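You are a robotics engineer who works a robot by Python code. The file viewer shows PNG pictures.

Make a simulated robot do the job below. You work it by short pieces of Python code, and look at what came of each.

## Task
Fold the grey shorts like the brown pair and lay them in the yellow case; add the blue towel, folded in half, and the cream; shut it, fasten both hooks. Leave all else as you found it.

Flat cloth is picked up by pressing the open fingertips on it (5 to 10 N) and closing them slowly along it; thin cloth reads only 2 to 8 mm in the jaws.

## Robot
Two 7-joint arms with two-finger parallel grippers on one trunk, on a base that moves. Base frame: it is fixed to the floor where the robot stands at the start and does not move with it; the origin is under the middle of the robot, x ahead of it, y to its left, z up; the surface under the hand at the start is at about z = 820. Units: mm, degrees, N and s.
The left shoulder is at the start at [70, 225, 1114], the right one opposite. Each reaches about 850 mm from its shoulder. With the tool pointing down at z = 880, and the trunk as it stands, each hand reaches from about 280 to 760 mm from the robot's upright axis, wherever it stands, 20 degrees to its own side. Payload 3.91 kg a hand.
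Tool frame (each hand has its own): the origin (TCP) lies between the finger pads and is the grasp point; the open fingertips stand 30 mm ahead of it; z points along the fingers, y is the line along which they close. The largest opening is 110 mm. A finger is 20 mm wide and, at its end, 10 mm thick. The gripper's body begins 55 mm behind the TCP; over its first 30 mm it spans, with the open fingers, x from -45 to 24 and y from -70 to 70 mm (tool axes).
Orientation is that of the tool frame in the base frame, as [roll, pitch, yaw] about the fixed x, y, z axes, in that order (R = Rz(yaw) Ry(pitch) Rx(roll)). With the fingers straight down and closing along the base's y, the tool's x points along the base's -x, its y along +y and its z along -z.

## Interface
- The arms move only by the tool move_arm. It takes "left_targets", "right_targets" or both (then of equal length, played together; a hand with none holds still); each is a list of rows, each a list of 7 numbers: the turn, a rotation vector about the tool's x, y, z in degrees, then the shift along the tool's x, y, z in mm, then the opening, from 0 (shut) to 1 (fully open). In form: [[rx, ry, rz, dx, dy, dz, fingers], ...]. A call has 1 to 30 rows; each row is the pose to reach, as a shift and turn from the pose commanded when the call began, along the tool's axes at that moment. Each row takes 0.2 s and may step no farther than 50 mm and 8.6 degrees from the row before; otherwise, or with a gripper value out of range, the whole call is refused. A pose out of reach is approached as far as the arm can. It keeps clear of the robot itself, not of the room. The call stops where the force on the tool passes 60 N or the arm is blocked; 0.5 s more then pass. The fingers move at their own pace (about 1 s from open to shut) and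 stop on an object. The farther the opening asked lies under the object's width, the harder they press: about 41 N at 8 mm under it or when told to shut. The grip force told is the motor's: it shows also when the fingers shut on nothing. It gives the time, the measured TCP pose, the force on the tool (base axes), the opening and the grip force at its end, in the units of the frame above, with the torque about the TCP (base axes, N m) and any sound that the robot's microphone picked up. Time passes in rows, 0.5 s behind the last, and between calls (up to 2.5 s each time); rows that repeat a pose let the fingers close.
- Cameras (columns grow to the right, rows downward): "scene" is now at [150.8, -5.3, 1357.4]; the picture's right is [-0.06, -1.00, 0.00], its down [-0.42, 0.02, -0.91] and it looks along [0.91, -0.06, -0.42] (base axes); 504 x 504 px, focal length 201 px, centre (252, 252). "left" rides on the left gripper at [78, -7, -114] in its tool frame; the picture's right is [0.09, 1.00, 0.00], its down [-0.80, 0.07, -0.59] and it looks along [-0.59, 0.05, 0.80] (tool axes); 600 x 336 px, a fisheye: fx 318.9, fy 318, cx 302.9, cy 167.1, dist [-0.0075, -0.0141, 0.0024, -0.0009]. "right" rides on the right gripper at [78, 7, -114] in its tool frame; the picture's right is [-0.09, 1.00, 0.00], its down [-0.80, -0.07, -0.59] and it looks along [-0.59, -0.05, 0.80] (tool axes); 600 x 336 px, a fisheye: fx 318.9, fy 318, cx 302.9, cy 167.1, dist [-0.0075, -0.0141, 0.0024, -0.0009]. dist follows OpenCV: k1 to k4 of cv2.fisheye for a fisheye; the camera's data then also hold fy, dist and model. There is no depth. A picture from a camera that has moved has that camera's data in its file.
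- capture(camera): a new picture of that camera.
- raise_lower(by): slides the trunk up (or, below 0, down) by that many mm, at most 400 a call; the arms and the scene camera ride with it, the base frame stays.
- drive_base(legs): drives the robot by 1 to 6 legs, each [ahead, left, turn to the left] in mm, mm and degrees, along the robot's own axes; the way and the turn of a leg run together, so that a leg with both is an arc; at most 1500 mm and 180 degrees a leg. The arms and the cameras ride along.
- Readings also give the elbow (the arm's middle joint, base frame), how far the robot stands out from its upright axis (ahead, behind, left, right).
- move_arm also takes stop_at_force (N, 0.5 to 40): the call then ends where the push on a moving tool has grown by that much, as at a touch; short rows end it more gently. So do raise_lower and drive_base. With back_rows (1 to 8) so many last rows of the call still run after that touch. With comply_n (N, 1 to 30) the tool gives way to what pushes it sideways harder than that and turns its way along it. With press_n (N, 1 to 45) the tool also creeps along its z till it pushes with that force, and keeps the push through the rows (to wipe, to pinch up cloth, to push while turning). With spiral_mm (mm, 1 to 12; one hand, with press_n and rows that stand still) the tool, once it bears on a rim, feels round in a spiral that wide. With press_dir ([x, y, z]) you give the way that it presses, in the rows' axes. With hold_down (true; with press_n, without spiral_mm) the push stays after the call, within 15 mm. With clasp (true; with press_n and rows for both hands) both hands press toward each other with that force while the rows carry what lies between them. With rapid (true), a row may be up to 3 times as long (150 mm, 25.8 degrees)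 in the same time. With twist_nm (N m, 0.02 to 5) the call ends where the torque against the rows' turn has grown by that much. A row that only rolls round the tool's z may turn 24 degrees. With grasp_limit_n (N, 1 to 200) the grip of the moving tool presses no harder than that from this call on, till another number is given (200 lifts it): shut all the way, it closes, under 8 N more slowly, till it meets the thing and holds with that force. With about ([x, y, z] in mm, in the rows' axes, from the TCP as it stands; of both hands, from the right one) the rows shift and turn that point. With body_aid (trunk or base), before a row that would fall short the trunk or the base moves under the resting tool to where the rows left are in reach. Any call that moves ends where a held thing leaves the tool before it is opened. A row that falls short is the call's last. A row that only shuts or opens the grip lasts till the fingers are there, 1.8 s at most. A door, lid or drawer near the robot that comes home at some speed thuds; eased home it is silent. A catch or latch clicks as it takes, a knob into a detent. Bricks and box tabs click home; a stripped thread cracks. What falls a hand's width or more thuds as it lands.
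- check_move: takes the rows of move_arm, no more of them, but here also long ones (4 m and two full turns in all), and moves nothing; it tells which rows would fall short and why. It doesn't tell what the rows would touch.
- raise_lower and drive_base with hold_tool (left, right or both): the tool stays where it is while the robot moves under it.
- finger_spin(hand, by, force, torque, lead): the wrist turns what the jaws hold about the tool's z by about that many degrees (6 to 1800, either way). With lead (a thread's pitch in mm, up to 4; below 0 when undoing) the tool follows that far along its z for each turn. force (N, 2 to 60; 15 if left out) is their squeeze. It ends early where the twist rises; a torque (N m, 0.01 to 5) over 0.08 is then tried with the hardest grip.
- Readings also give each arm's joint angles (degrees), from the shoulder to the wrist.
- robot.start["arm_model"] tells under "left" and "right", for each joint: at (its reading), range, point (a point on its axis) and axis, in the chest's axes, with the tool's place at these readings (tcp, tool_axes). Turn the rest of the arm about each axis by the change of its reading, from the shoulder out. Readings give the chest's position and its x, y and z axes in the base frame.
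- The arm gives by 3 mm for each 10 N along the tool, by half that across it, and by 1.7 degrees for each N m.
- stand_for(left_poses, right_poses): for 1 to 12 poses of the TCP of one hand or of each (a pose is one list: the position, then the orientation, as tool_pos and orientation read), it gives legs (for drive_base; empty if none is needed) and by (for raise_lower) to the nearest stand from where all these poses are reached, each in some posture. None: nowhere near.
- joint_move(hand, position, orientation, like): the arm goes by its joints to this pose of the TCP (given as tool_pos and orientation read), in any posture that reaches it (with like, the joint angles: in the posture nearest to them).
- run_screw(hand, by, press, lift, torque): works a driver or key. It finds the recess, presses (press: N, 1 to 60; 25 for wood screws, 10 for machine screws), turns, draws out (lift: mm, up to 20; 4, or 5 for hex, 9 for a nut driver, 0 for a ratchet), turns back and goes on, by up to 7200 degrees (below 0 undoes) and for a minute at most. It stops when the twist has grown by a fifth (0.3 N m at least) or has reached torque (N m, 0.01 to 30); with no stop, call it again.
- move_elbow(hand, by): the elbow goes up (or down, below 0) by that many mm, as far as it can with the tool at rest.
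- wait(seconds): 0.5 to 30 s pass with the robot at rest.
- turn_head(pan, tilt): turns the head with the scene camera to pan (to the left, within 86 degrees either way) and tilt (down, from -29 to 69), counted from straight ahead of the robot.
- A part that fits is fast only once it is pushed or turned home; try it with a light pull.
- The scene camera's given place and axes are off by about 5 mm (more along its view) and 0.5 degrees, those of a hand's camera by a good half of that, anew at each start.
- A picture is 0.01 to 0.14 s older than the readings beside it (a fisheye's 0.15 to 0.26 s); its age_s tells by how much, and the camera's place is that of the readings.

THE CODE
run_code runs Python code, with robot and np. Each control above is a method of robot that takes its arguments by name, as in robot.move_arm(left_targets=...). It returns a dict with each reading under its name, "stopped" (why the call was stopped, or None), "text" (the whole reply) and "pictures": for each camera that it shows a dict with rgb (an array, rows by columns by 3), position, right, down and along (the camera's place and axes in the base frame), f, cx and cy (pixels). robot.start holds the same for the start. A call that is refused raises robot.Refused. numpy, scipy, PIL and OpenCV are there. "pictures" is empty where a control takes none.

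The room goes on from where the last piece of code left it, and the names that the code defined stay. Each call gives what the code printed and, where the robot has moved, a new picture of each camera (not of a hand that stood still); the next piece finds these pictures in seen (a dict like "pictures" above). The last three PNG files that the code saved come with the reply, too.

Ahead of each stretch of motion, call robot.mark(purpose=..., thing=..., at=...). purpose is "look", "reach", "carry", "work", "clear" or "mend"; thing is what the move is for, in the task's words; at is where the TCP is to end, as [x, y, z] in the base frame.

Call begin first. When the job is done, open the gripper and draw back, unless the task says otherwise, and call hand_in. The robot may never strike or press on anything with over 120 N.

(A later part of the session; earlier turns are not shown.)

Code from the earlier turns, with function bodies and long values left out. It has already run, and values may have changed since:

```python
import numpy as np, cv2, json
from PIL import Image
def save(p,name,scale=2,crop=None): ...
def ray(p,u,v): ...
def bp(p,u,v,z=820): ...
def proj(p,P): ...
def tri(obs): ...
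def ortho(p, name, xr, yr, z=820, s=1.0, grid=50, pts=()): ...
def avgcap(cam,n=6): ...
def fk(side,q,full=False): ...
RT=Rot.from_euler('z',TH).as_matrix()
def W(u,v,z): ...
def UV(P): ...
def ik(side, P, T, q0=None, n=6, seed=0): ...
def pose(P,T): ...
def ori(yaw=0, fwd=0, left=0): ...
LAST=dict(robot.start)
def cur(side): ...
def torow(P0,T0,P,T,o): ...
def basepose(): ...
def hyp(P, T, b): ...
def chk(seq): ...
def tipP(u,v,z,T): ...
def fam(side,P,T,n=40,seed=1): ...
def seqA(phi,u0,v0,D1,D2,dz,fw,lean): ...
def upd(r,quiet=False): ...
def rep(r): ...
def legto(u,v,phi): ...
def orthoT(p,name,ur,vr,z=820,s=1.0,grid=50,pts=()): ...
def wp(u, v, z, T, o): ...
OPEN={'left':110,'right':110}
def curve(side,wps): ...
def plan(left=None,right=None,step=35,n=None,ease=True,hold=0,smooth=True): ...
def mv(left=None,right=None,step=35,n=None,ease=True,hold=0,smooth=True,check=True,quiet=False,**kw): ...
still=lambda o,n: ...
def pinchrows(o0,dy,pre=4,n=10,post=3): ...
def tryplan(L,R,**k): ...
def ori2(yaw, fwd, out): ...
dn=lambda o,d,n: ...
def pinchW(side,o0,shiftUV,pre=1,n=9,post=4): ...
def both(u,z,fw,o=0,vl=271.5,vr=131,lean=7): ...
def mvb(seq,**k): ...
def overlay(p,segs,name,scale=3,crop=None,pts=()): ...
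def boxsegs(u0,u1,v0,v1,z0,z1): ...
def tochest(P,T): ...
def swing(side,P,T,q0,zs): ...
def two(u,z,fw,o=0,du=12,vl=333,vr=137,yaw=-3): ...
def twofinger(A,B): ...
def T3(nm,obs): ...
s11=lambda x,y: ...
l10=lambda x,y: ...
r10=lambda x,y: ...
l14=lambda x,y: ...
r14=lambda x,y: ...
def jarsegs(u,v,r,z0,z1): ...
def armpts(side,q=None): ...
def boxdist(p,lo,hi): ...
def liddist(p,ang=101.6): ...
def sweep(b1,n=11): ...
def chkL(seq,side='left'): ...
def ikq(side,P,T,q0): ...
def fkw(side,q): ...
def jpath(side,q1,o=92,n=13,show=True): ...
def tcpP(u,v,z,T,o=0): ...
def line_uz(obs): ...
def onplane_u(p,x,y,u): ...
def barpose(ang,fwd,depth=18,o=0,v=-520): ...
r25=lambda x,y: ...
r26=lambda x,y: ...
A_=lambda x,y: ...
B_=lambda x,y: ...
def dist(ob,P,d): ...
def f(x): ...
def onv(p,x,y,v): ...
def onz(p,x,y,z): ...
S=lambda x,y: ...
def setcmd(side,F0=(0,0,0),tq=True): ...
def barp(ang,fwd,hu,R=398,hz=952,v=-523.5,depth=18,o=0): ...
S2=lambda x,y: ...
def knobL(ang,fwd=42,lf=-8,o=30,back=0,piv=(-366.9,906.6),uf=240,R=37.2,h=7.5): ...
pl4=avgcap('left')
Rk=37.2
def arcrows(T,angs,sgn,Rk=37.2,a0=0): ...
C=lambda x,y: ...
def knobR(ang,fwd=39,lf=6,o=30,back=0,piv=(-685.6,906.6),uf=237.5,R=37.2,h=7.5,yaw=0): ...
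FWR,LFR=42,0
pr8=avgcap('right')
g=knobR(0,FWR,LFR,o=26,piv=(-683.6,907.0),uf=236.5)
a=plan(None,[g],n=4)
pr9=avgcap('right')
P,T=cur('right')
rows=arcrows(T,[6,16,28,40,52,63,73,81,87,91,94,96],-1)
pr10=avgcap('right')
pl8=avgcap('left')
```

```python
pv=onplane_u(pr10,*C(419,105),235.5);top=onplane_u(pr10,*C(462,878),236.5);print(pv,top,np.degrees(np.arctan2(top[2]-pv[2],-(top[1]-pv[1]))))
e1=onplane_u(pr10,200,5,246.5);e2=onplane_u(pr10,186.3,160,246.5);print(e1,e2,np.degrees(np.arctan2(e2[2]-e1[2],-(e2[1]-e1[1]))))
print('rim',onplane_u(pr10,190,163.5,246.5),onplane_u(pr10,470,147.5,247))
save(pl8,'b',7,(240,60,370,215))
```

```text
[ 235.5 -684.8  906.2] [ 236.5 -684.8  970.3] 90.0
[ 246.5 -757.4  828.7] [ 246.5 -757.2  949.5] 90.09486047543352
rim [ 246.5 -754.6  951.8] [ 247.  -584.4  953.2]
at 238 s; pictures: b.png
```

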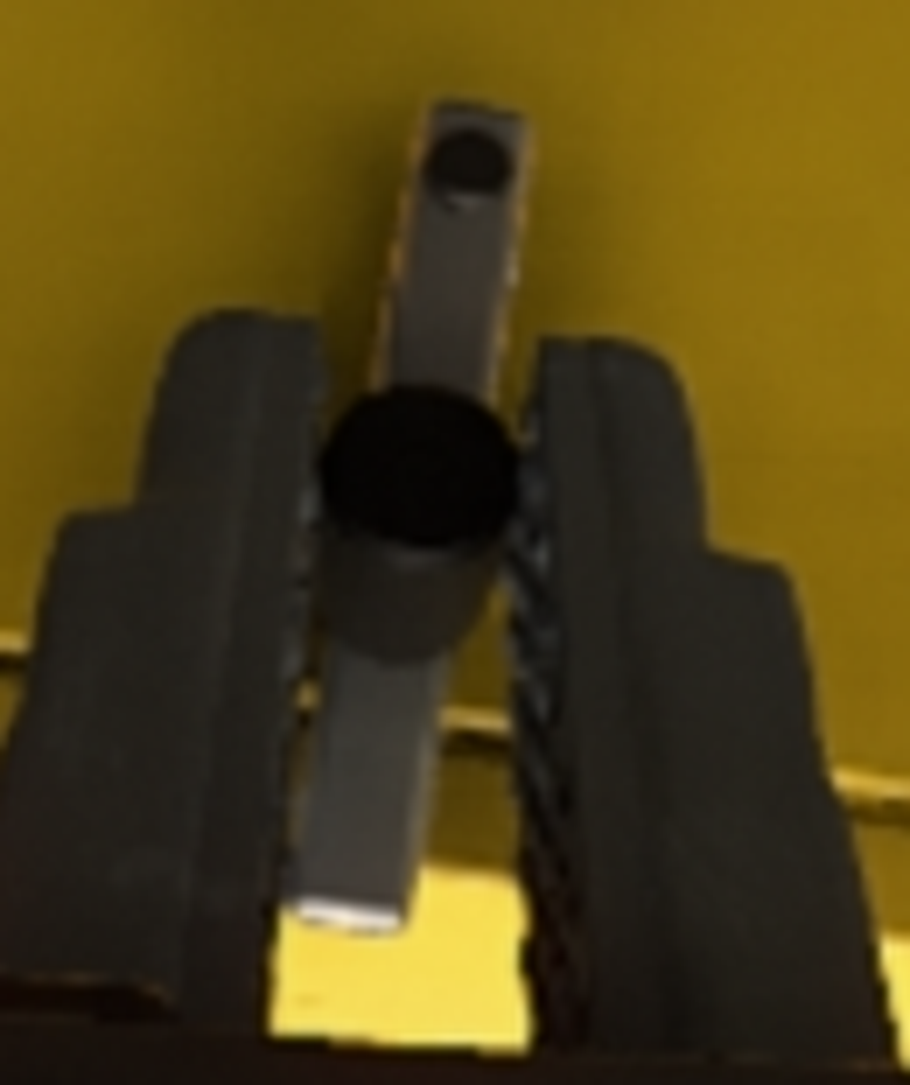

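```python
PL,TL=cur('left');PR,TR=cur('right')
endL=wp(160,-356,992,ori(0,33,-8),110);endR=wp(160,-690,992,ori(0,36,0),110)
q,e=ikq('left',*endL[:2],LAST['left_joint angles']);print(q.round(),e)
q,e=ikq('right',*endR[:2],LAST['right_joint angles']);print(q.round(),e)
L=[(PL-35*TL[:,2],TL,34),endL];R=[(PR-35*TR[:,2],TR,34),endR]
n_,t_=tryplan(L,R,step=22);print(n_,t_)
if 'every row is in reach' in t_:
    robot.mark(purpose='clear',thing='both hooks of the yellow case',at=endR[0].round().tolist())
    r=upd(robot.move_arm(left_targets=[[0,0,0,0,0,0,30/110]],right_targets=[[0,0,0,0,0,0,30/110]],grasp_limit_n=200));OPEN['left']=OPEN['right']=30
    if min(LAST['left_opening'],LAST['right_opening'])>25:
        r=mv(left=L,right=R,step=22,hold=2)
pl9=avgcap('left');pr11=avgcap('right');ps7=avgcap('scene')
save(pl9,'l',2);save(pr11,'r',2);save(ps7,'a',5,(190,190,390,350))
```

```text
[ 39.  44. -88. 128. -31. -74. 124.] 0.006969394898985502
[  43.   90. -103.  135.    8.  -45.   84.] 0.001494536529012574
7 every row is in reach
t=239.4 stopped=None
 left tcpUV=[ 209.8 -364.3  959.3] tip=[ 228.6 -366.7  936. ] z=[ 0.62 -0.08 -0.78] F=[-2.4 -1.8  0.8] open=29.6 gf=0.1 q=[58, 33, -112, 111, -15, -68, 126]
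 right tcpUV=[ 204.7 -679.8  958.4] tip=[ 224.6 -679.8  936. ] z=[ 0.66  0.   -0.75] F=[-0.1 -0.3 -0.3] open=29.6 gf=0.1 q=[42, 74, -104, 118, 19, -43, 81]
 base uv=[-193.4 -406.3] phi=0.0 chest z=1415.1
left joints allow a turn about the tool's z of: [360.0, -180.0]
right joints allow a turn about the tool's z of: [90.0, -260.0]
t=241.3 stopped=None
 left tcpUV=[ 143.7 -352.1 1016.6] tip=[ 160.1 -355.6  991.7] z=[ 0.55 -0.12 -0.83] F=[-1.8 -0.2  0.5] open=109.9 gf=0.1 q=[42, 44, -90, 128, -32, -74, 126]
 right tcpUV=[ 141.8 -690.  1015.4] tip=[ 159.5 -690.   991.2] z=[ 0.59  0.   -0.81] F=[ 0.2 -1.3  0.2] open=109.9 gf=0.1 q=[41, 90, -103, 135, 12, -45, 82]
 base uv=[-193.4 -406.3] phi=0.0 chest z=1415.7
left joints allow a turn about the tool's z of: [360.0, -190.0]
right joints allow a turn about the tool's z of: [90.0, -250.0]
at 241 s; pictures: scene, right, left, l.png, r.png, a.png
```

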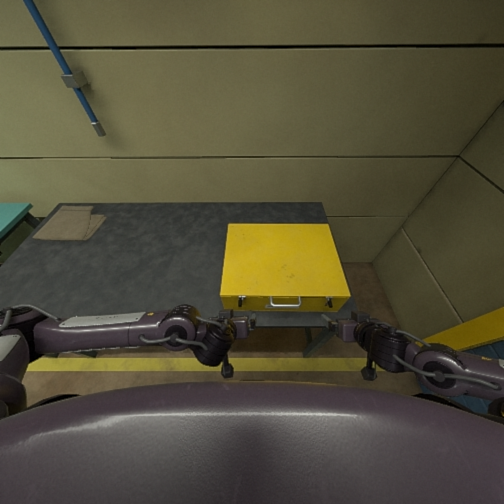

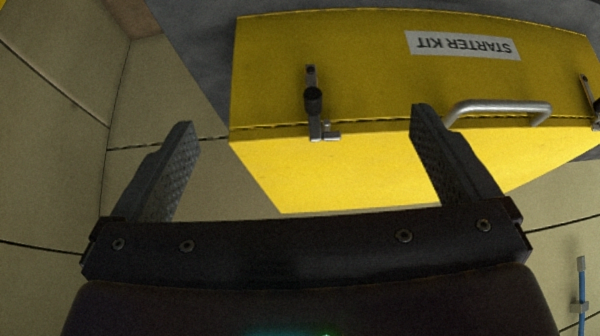

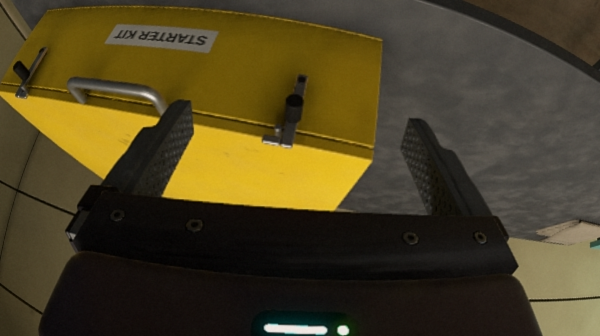

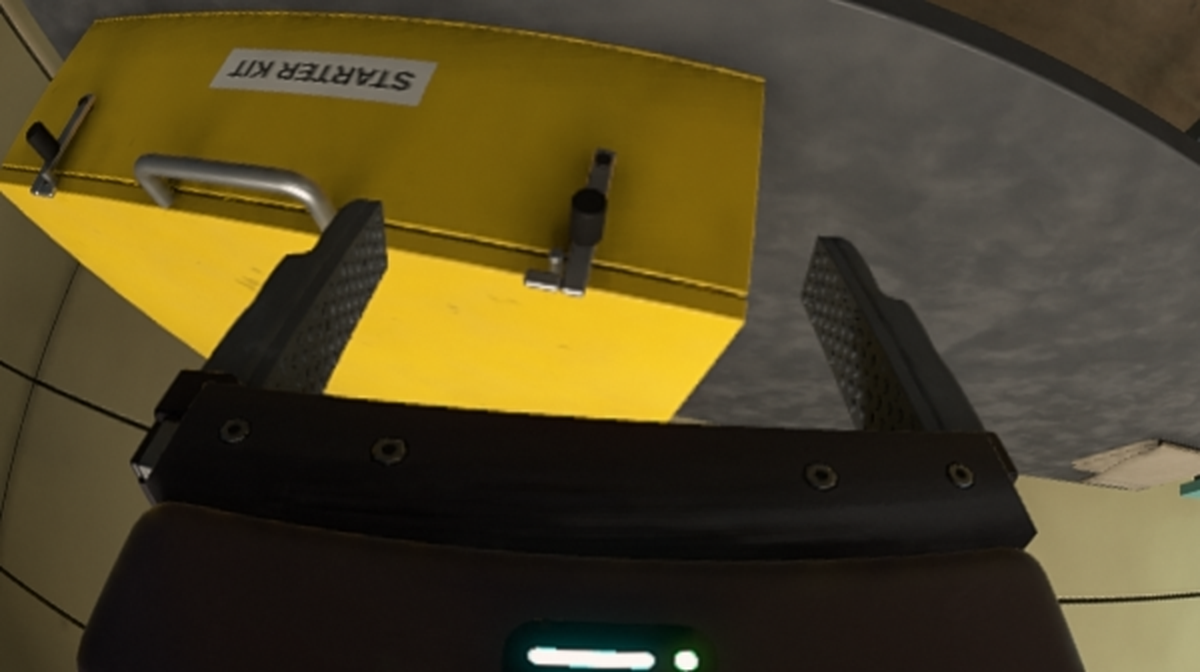

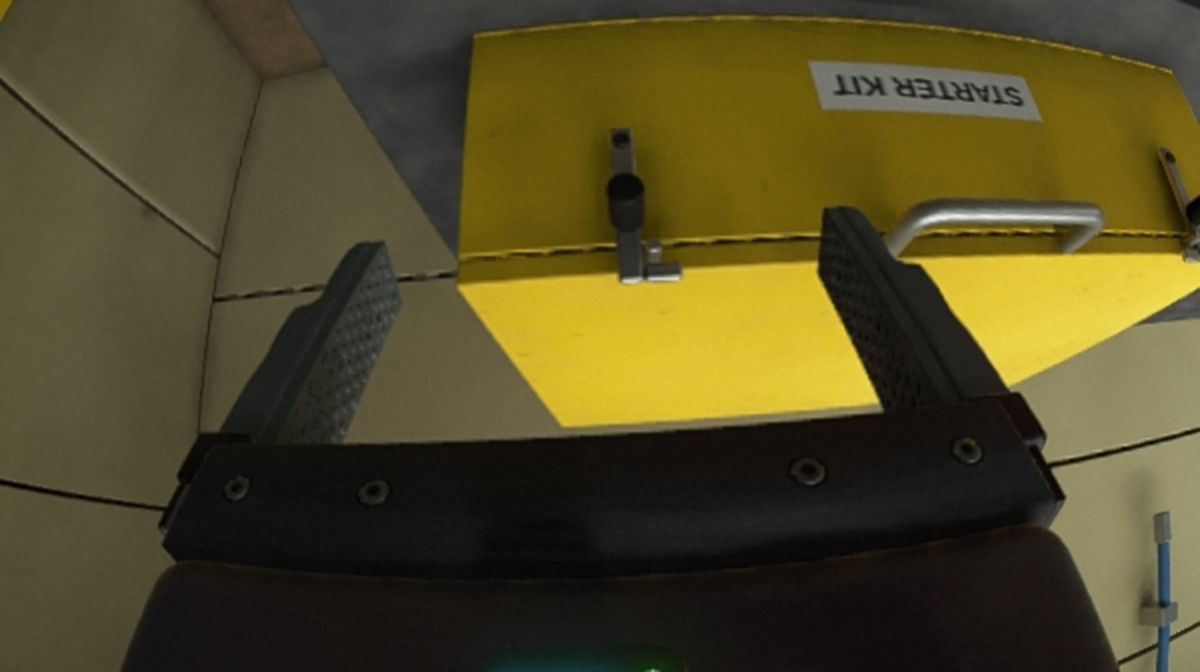

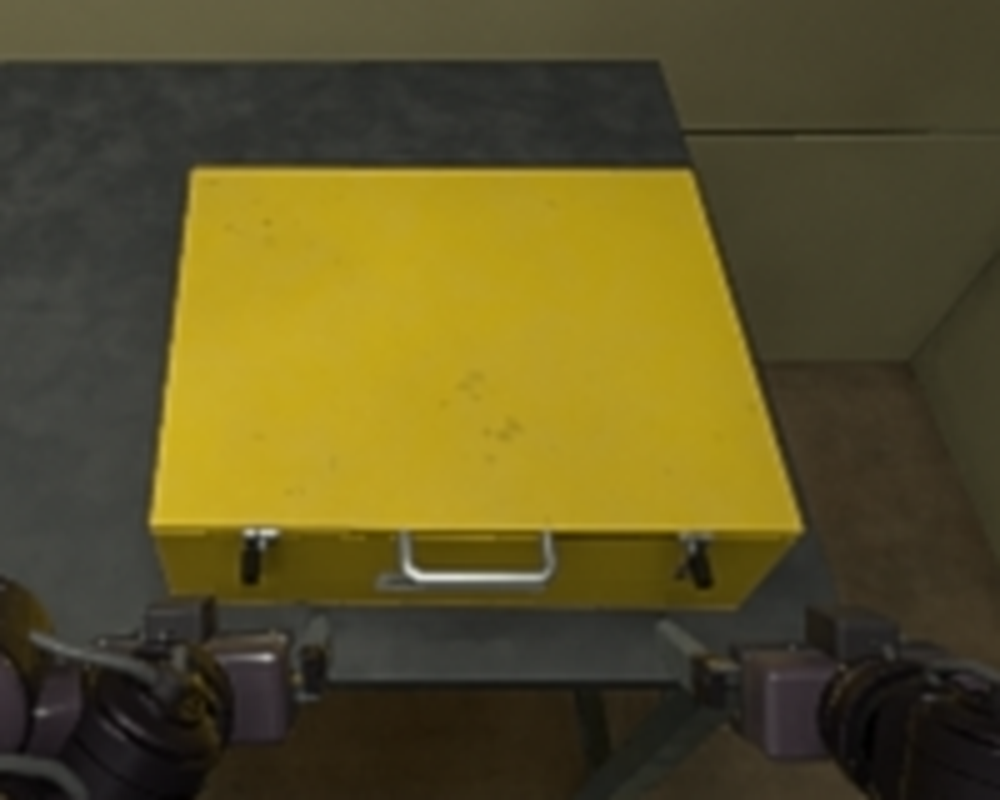

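```python
a=Image.fromarray(pl9['rgb'][60:165,245:345]).rotate(180).resize((700,735),Image.LANCZOS)
b=Image.fromarray(pr11['rgb'][50:155,270:370]).rotate(180).resize((700,735),Image.LANCZOS)
im=Image.new('RGB',(1400,735));im.paste(a,(0,0));im.paste(b,(700,0));im.save('h.png')
for nm,p,pv,tp,uf,sg in[('left',pl9,(301.8,78.5),(286.3,145),240,1),('right',pr11,(310.3,69),(315,139),236.5,-1)]:
    A=onplane_u(p,*pv,uf-1);Bq=onplane_u(p,*tp,uf);print(nm,A,Bq,round(np.degrees(np.arctan2(Bq[2]-A[2],sg*(Bq[1]-A[1]))),1))
S3=lambda x,y:(190+x/5-.5,190+y/5-.5)
print('case bottom corners now',onz(ps7,*S3(171,603),820),onz(ps7,*S3(738,607),820))
save(ps7,'s',2)
```

```text
left [ 239.  -367.1  906.5] [ 240.  -366.9  970.4] 89.8
right [ 235.5 -685.4  905.1] [ 236.5 -685.8  969.4] 89.6
case bottom corners now [ 257.2 -288.6  820. ] [ 254.2 -753.3  820. ]
at 241 s; pictures: h.png, s.png
```

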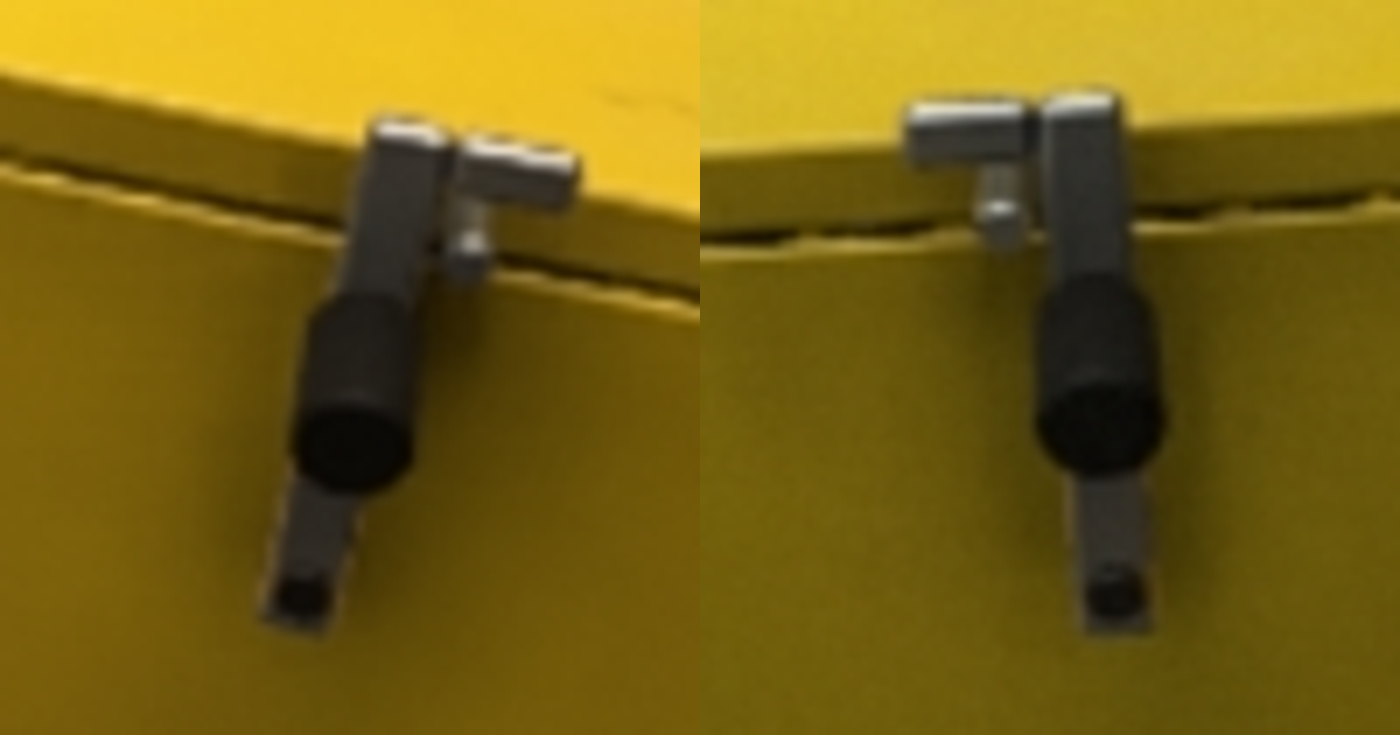

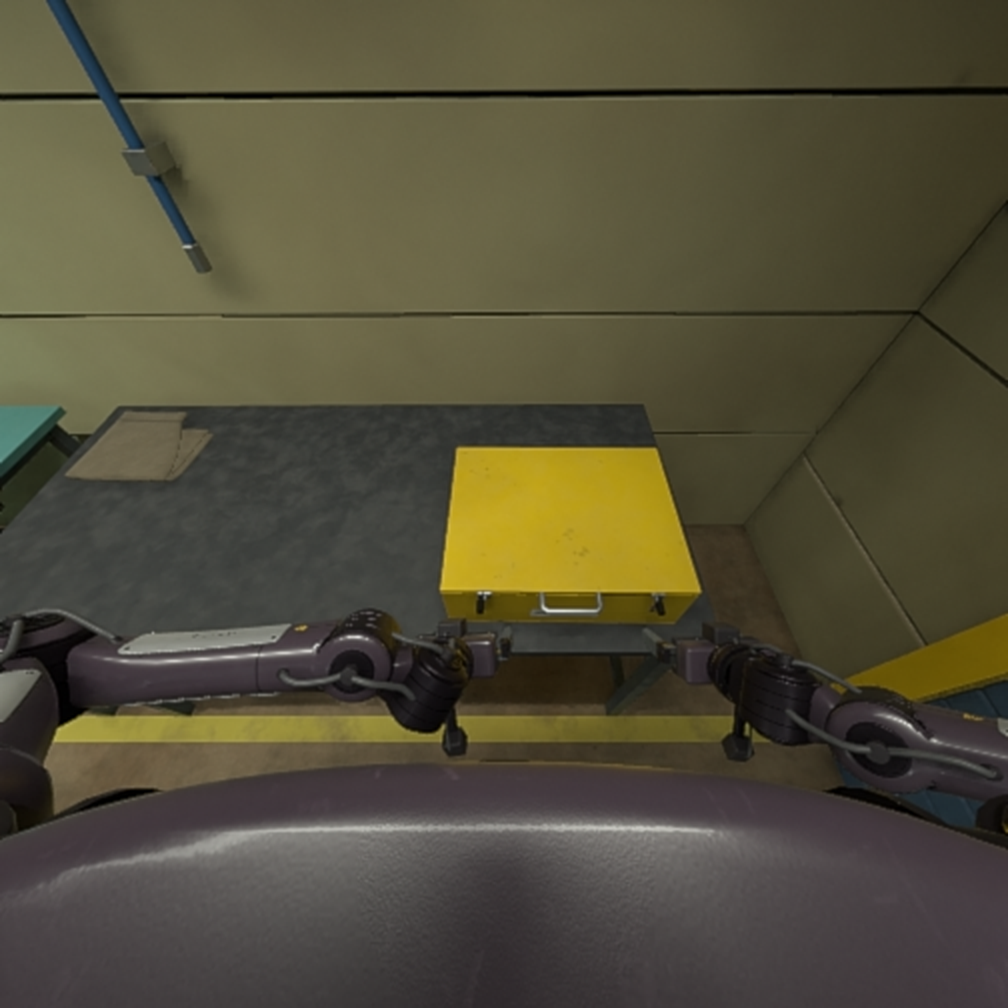

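Request:
hand_in()

```text
Handed in.
```

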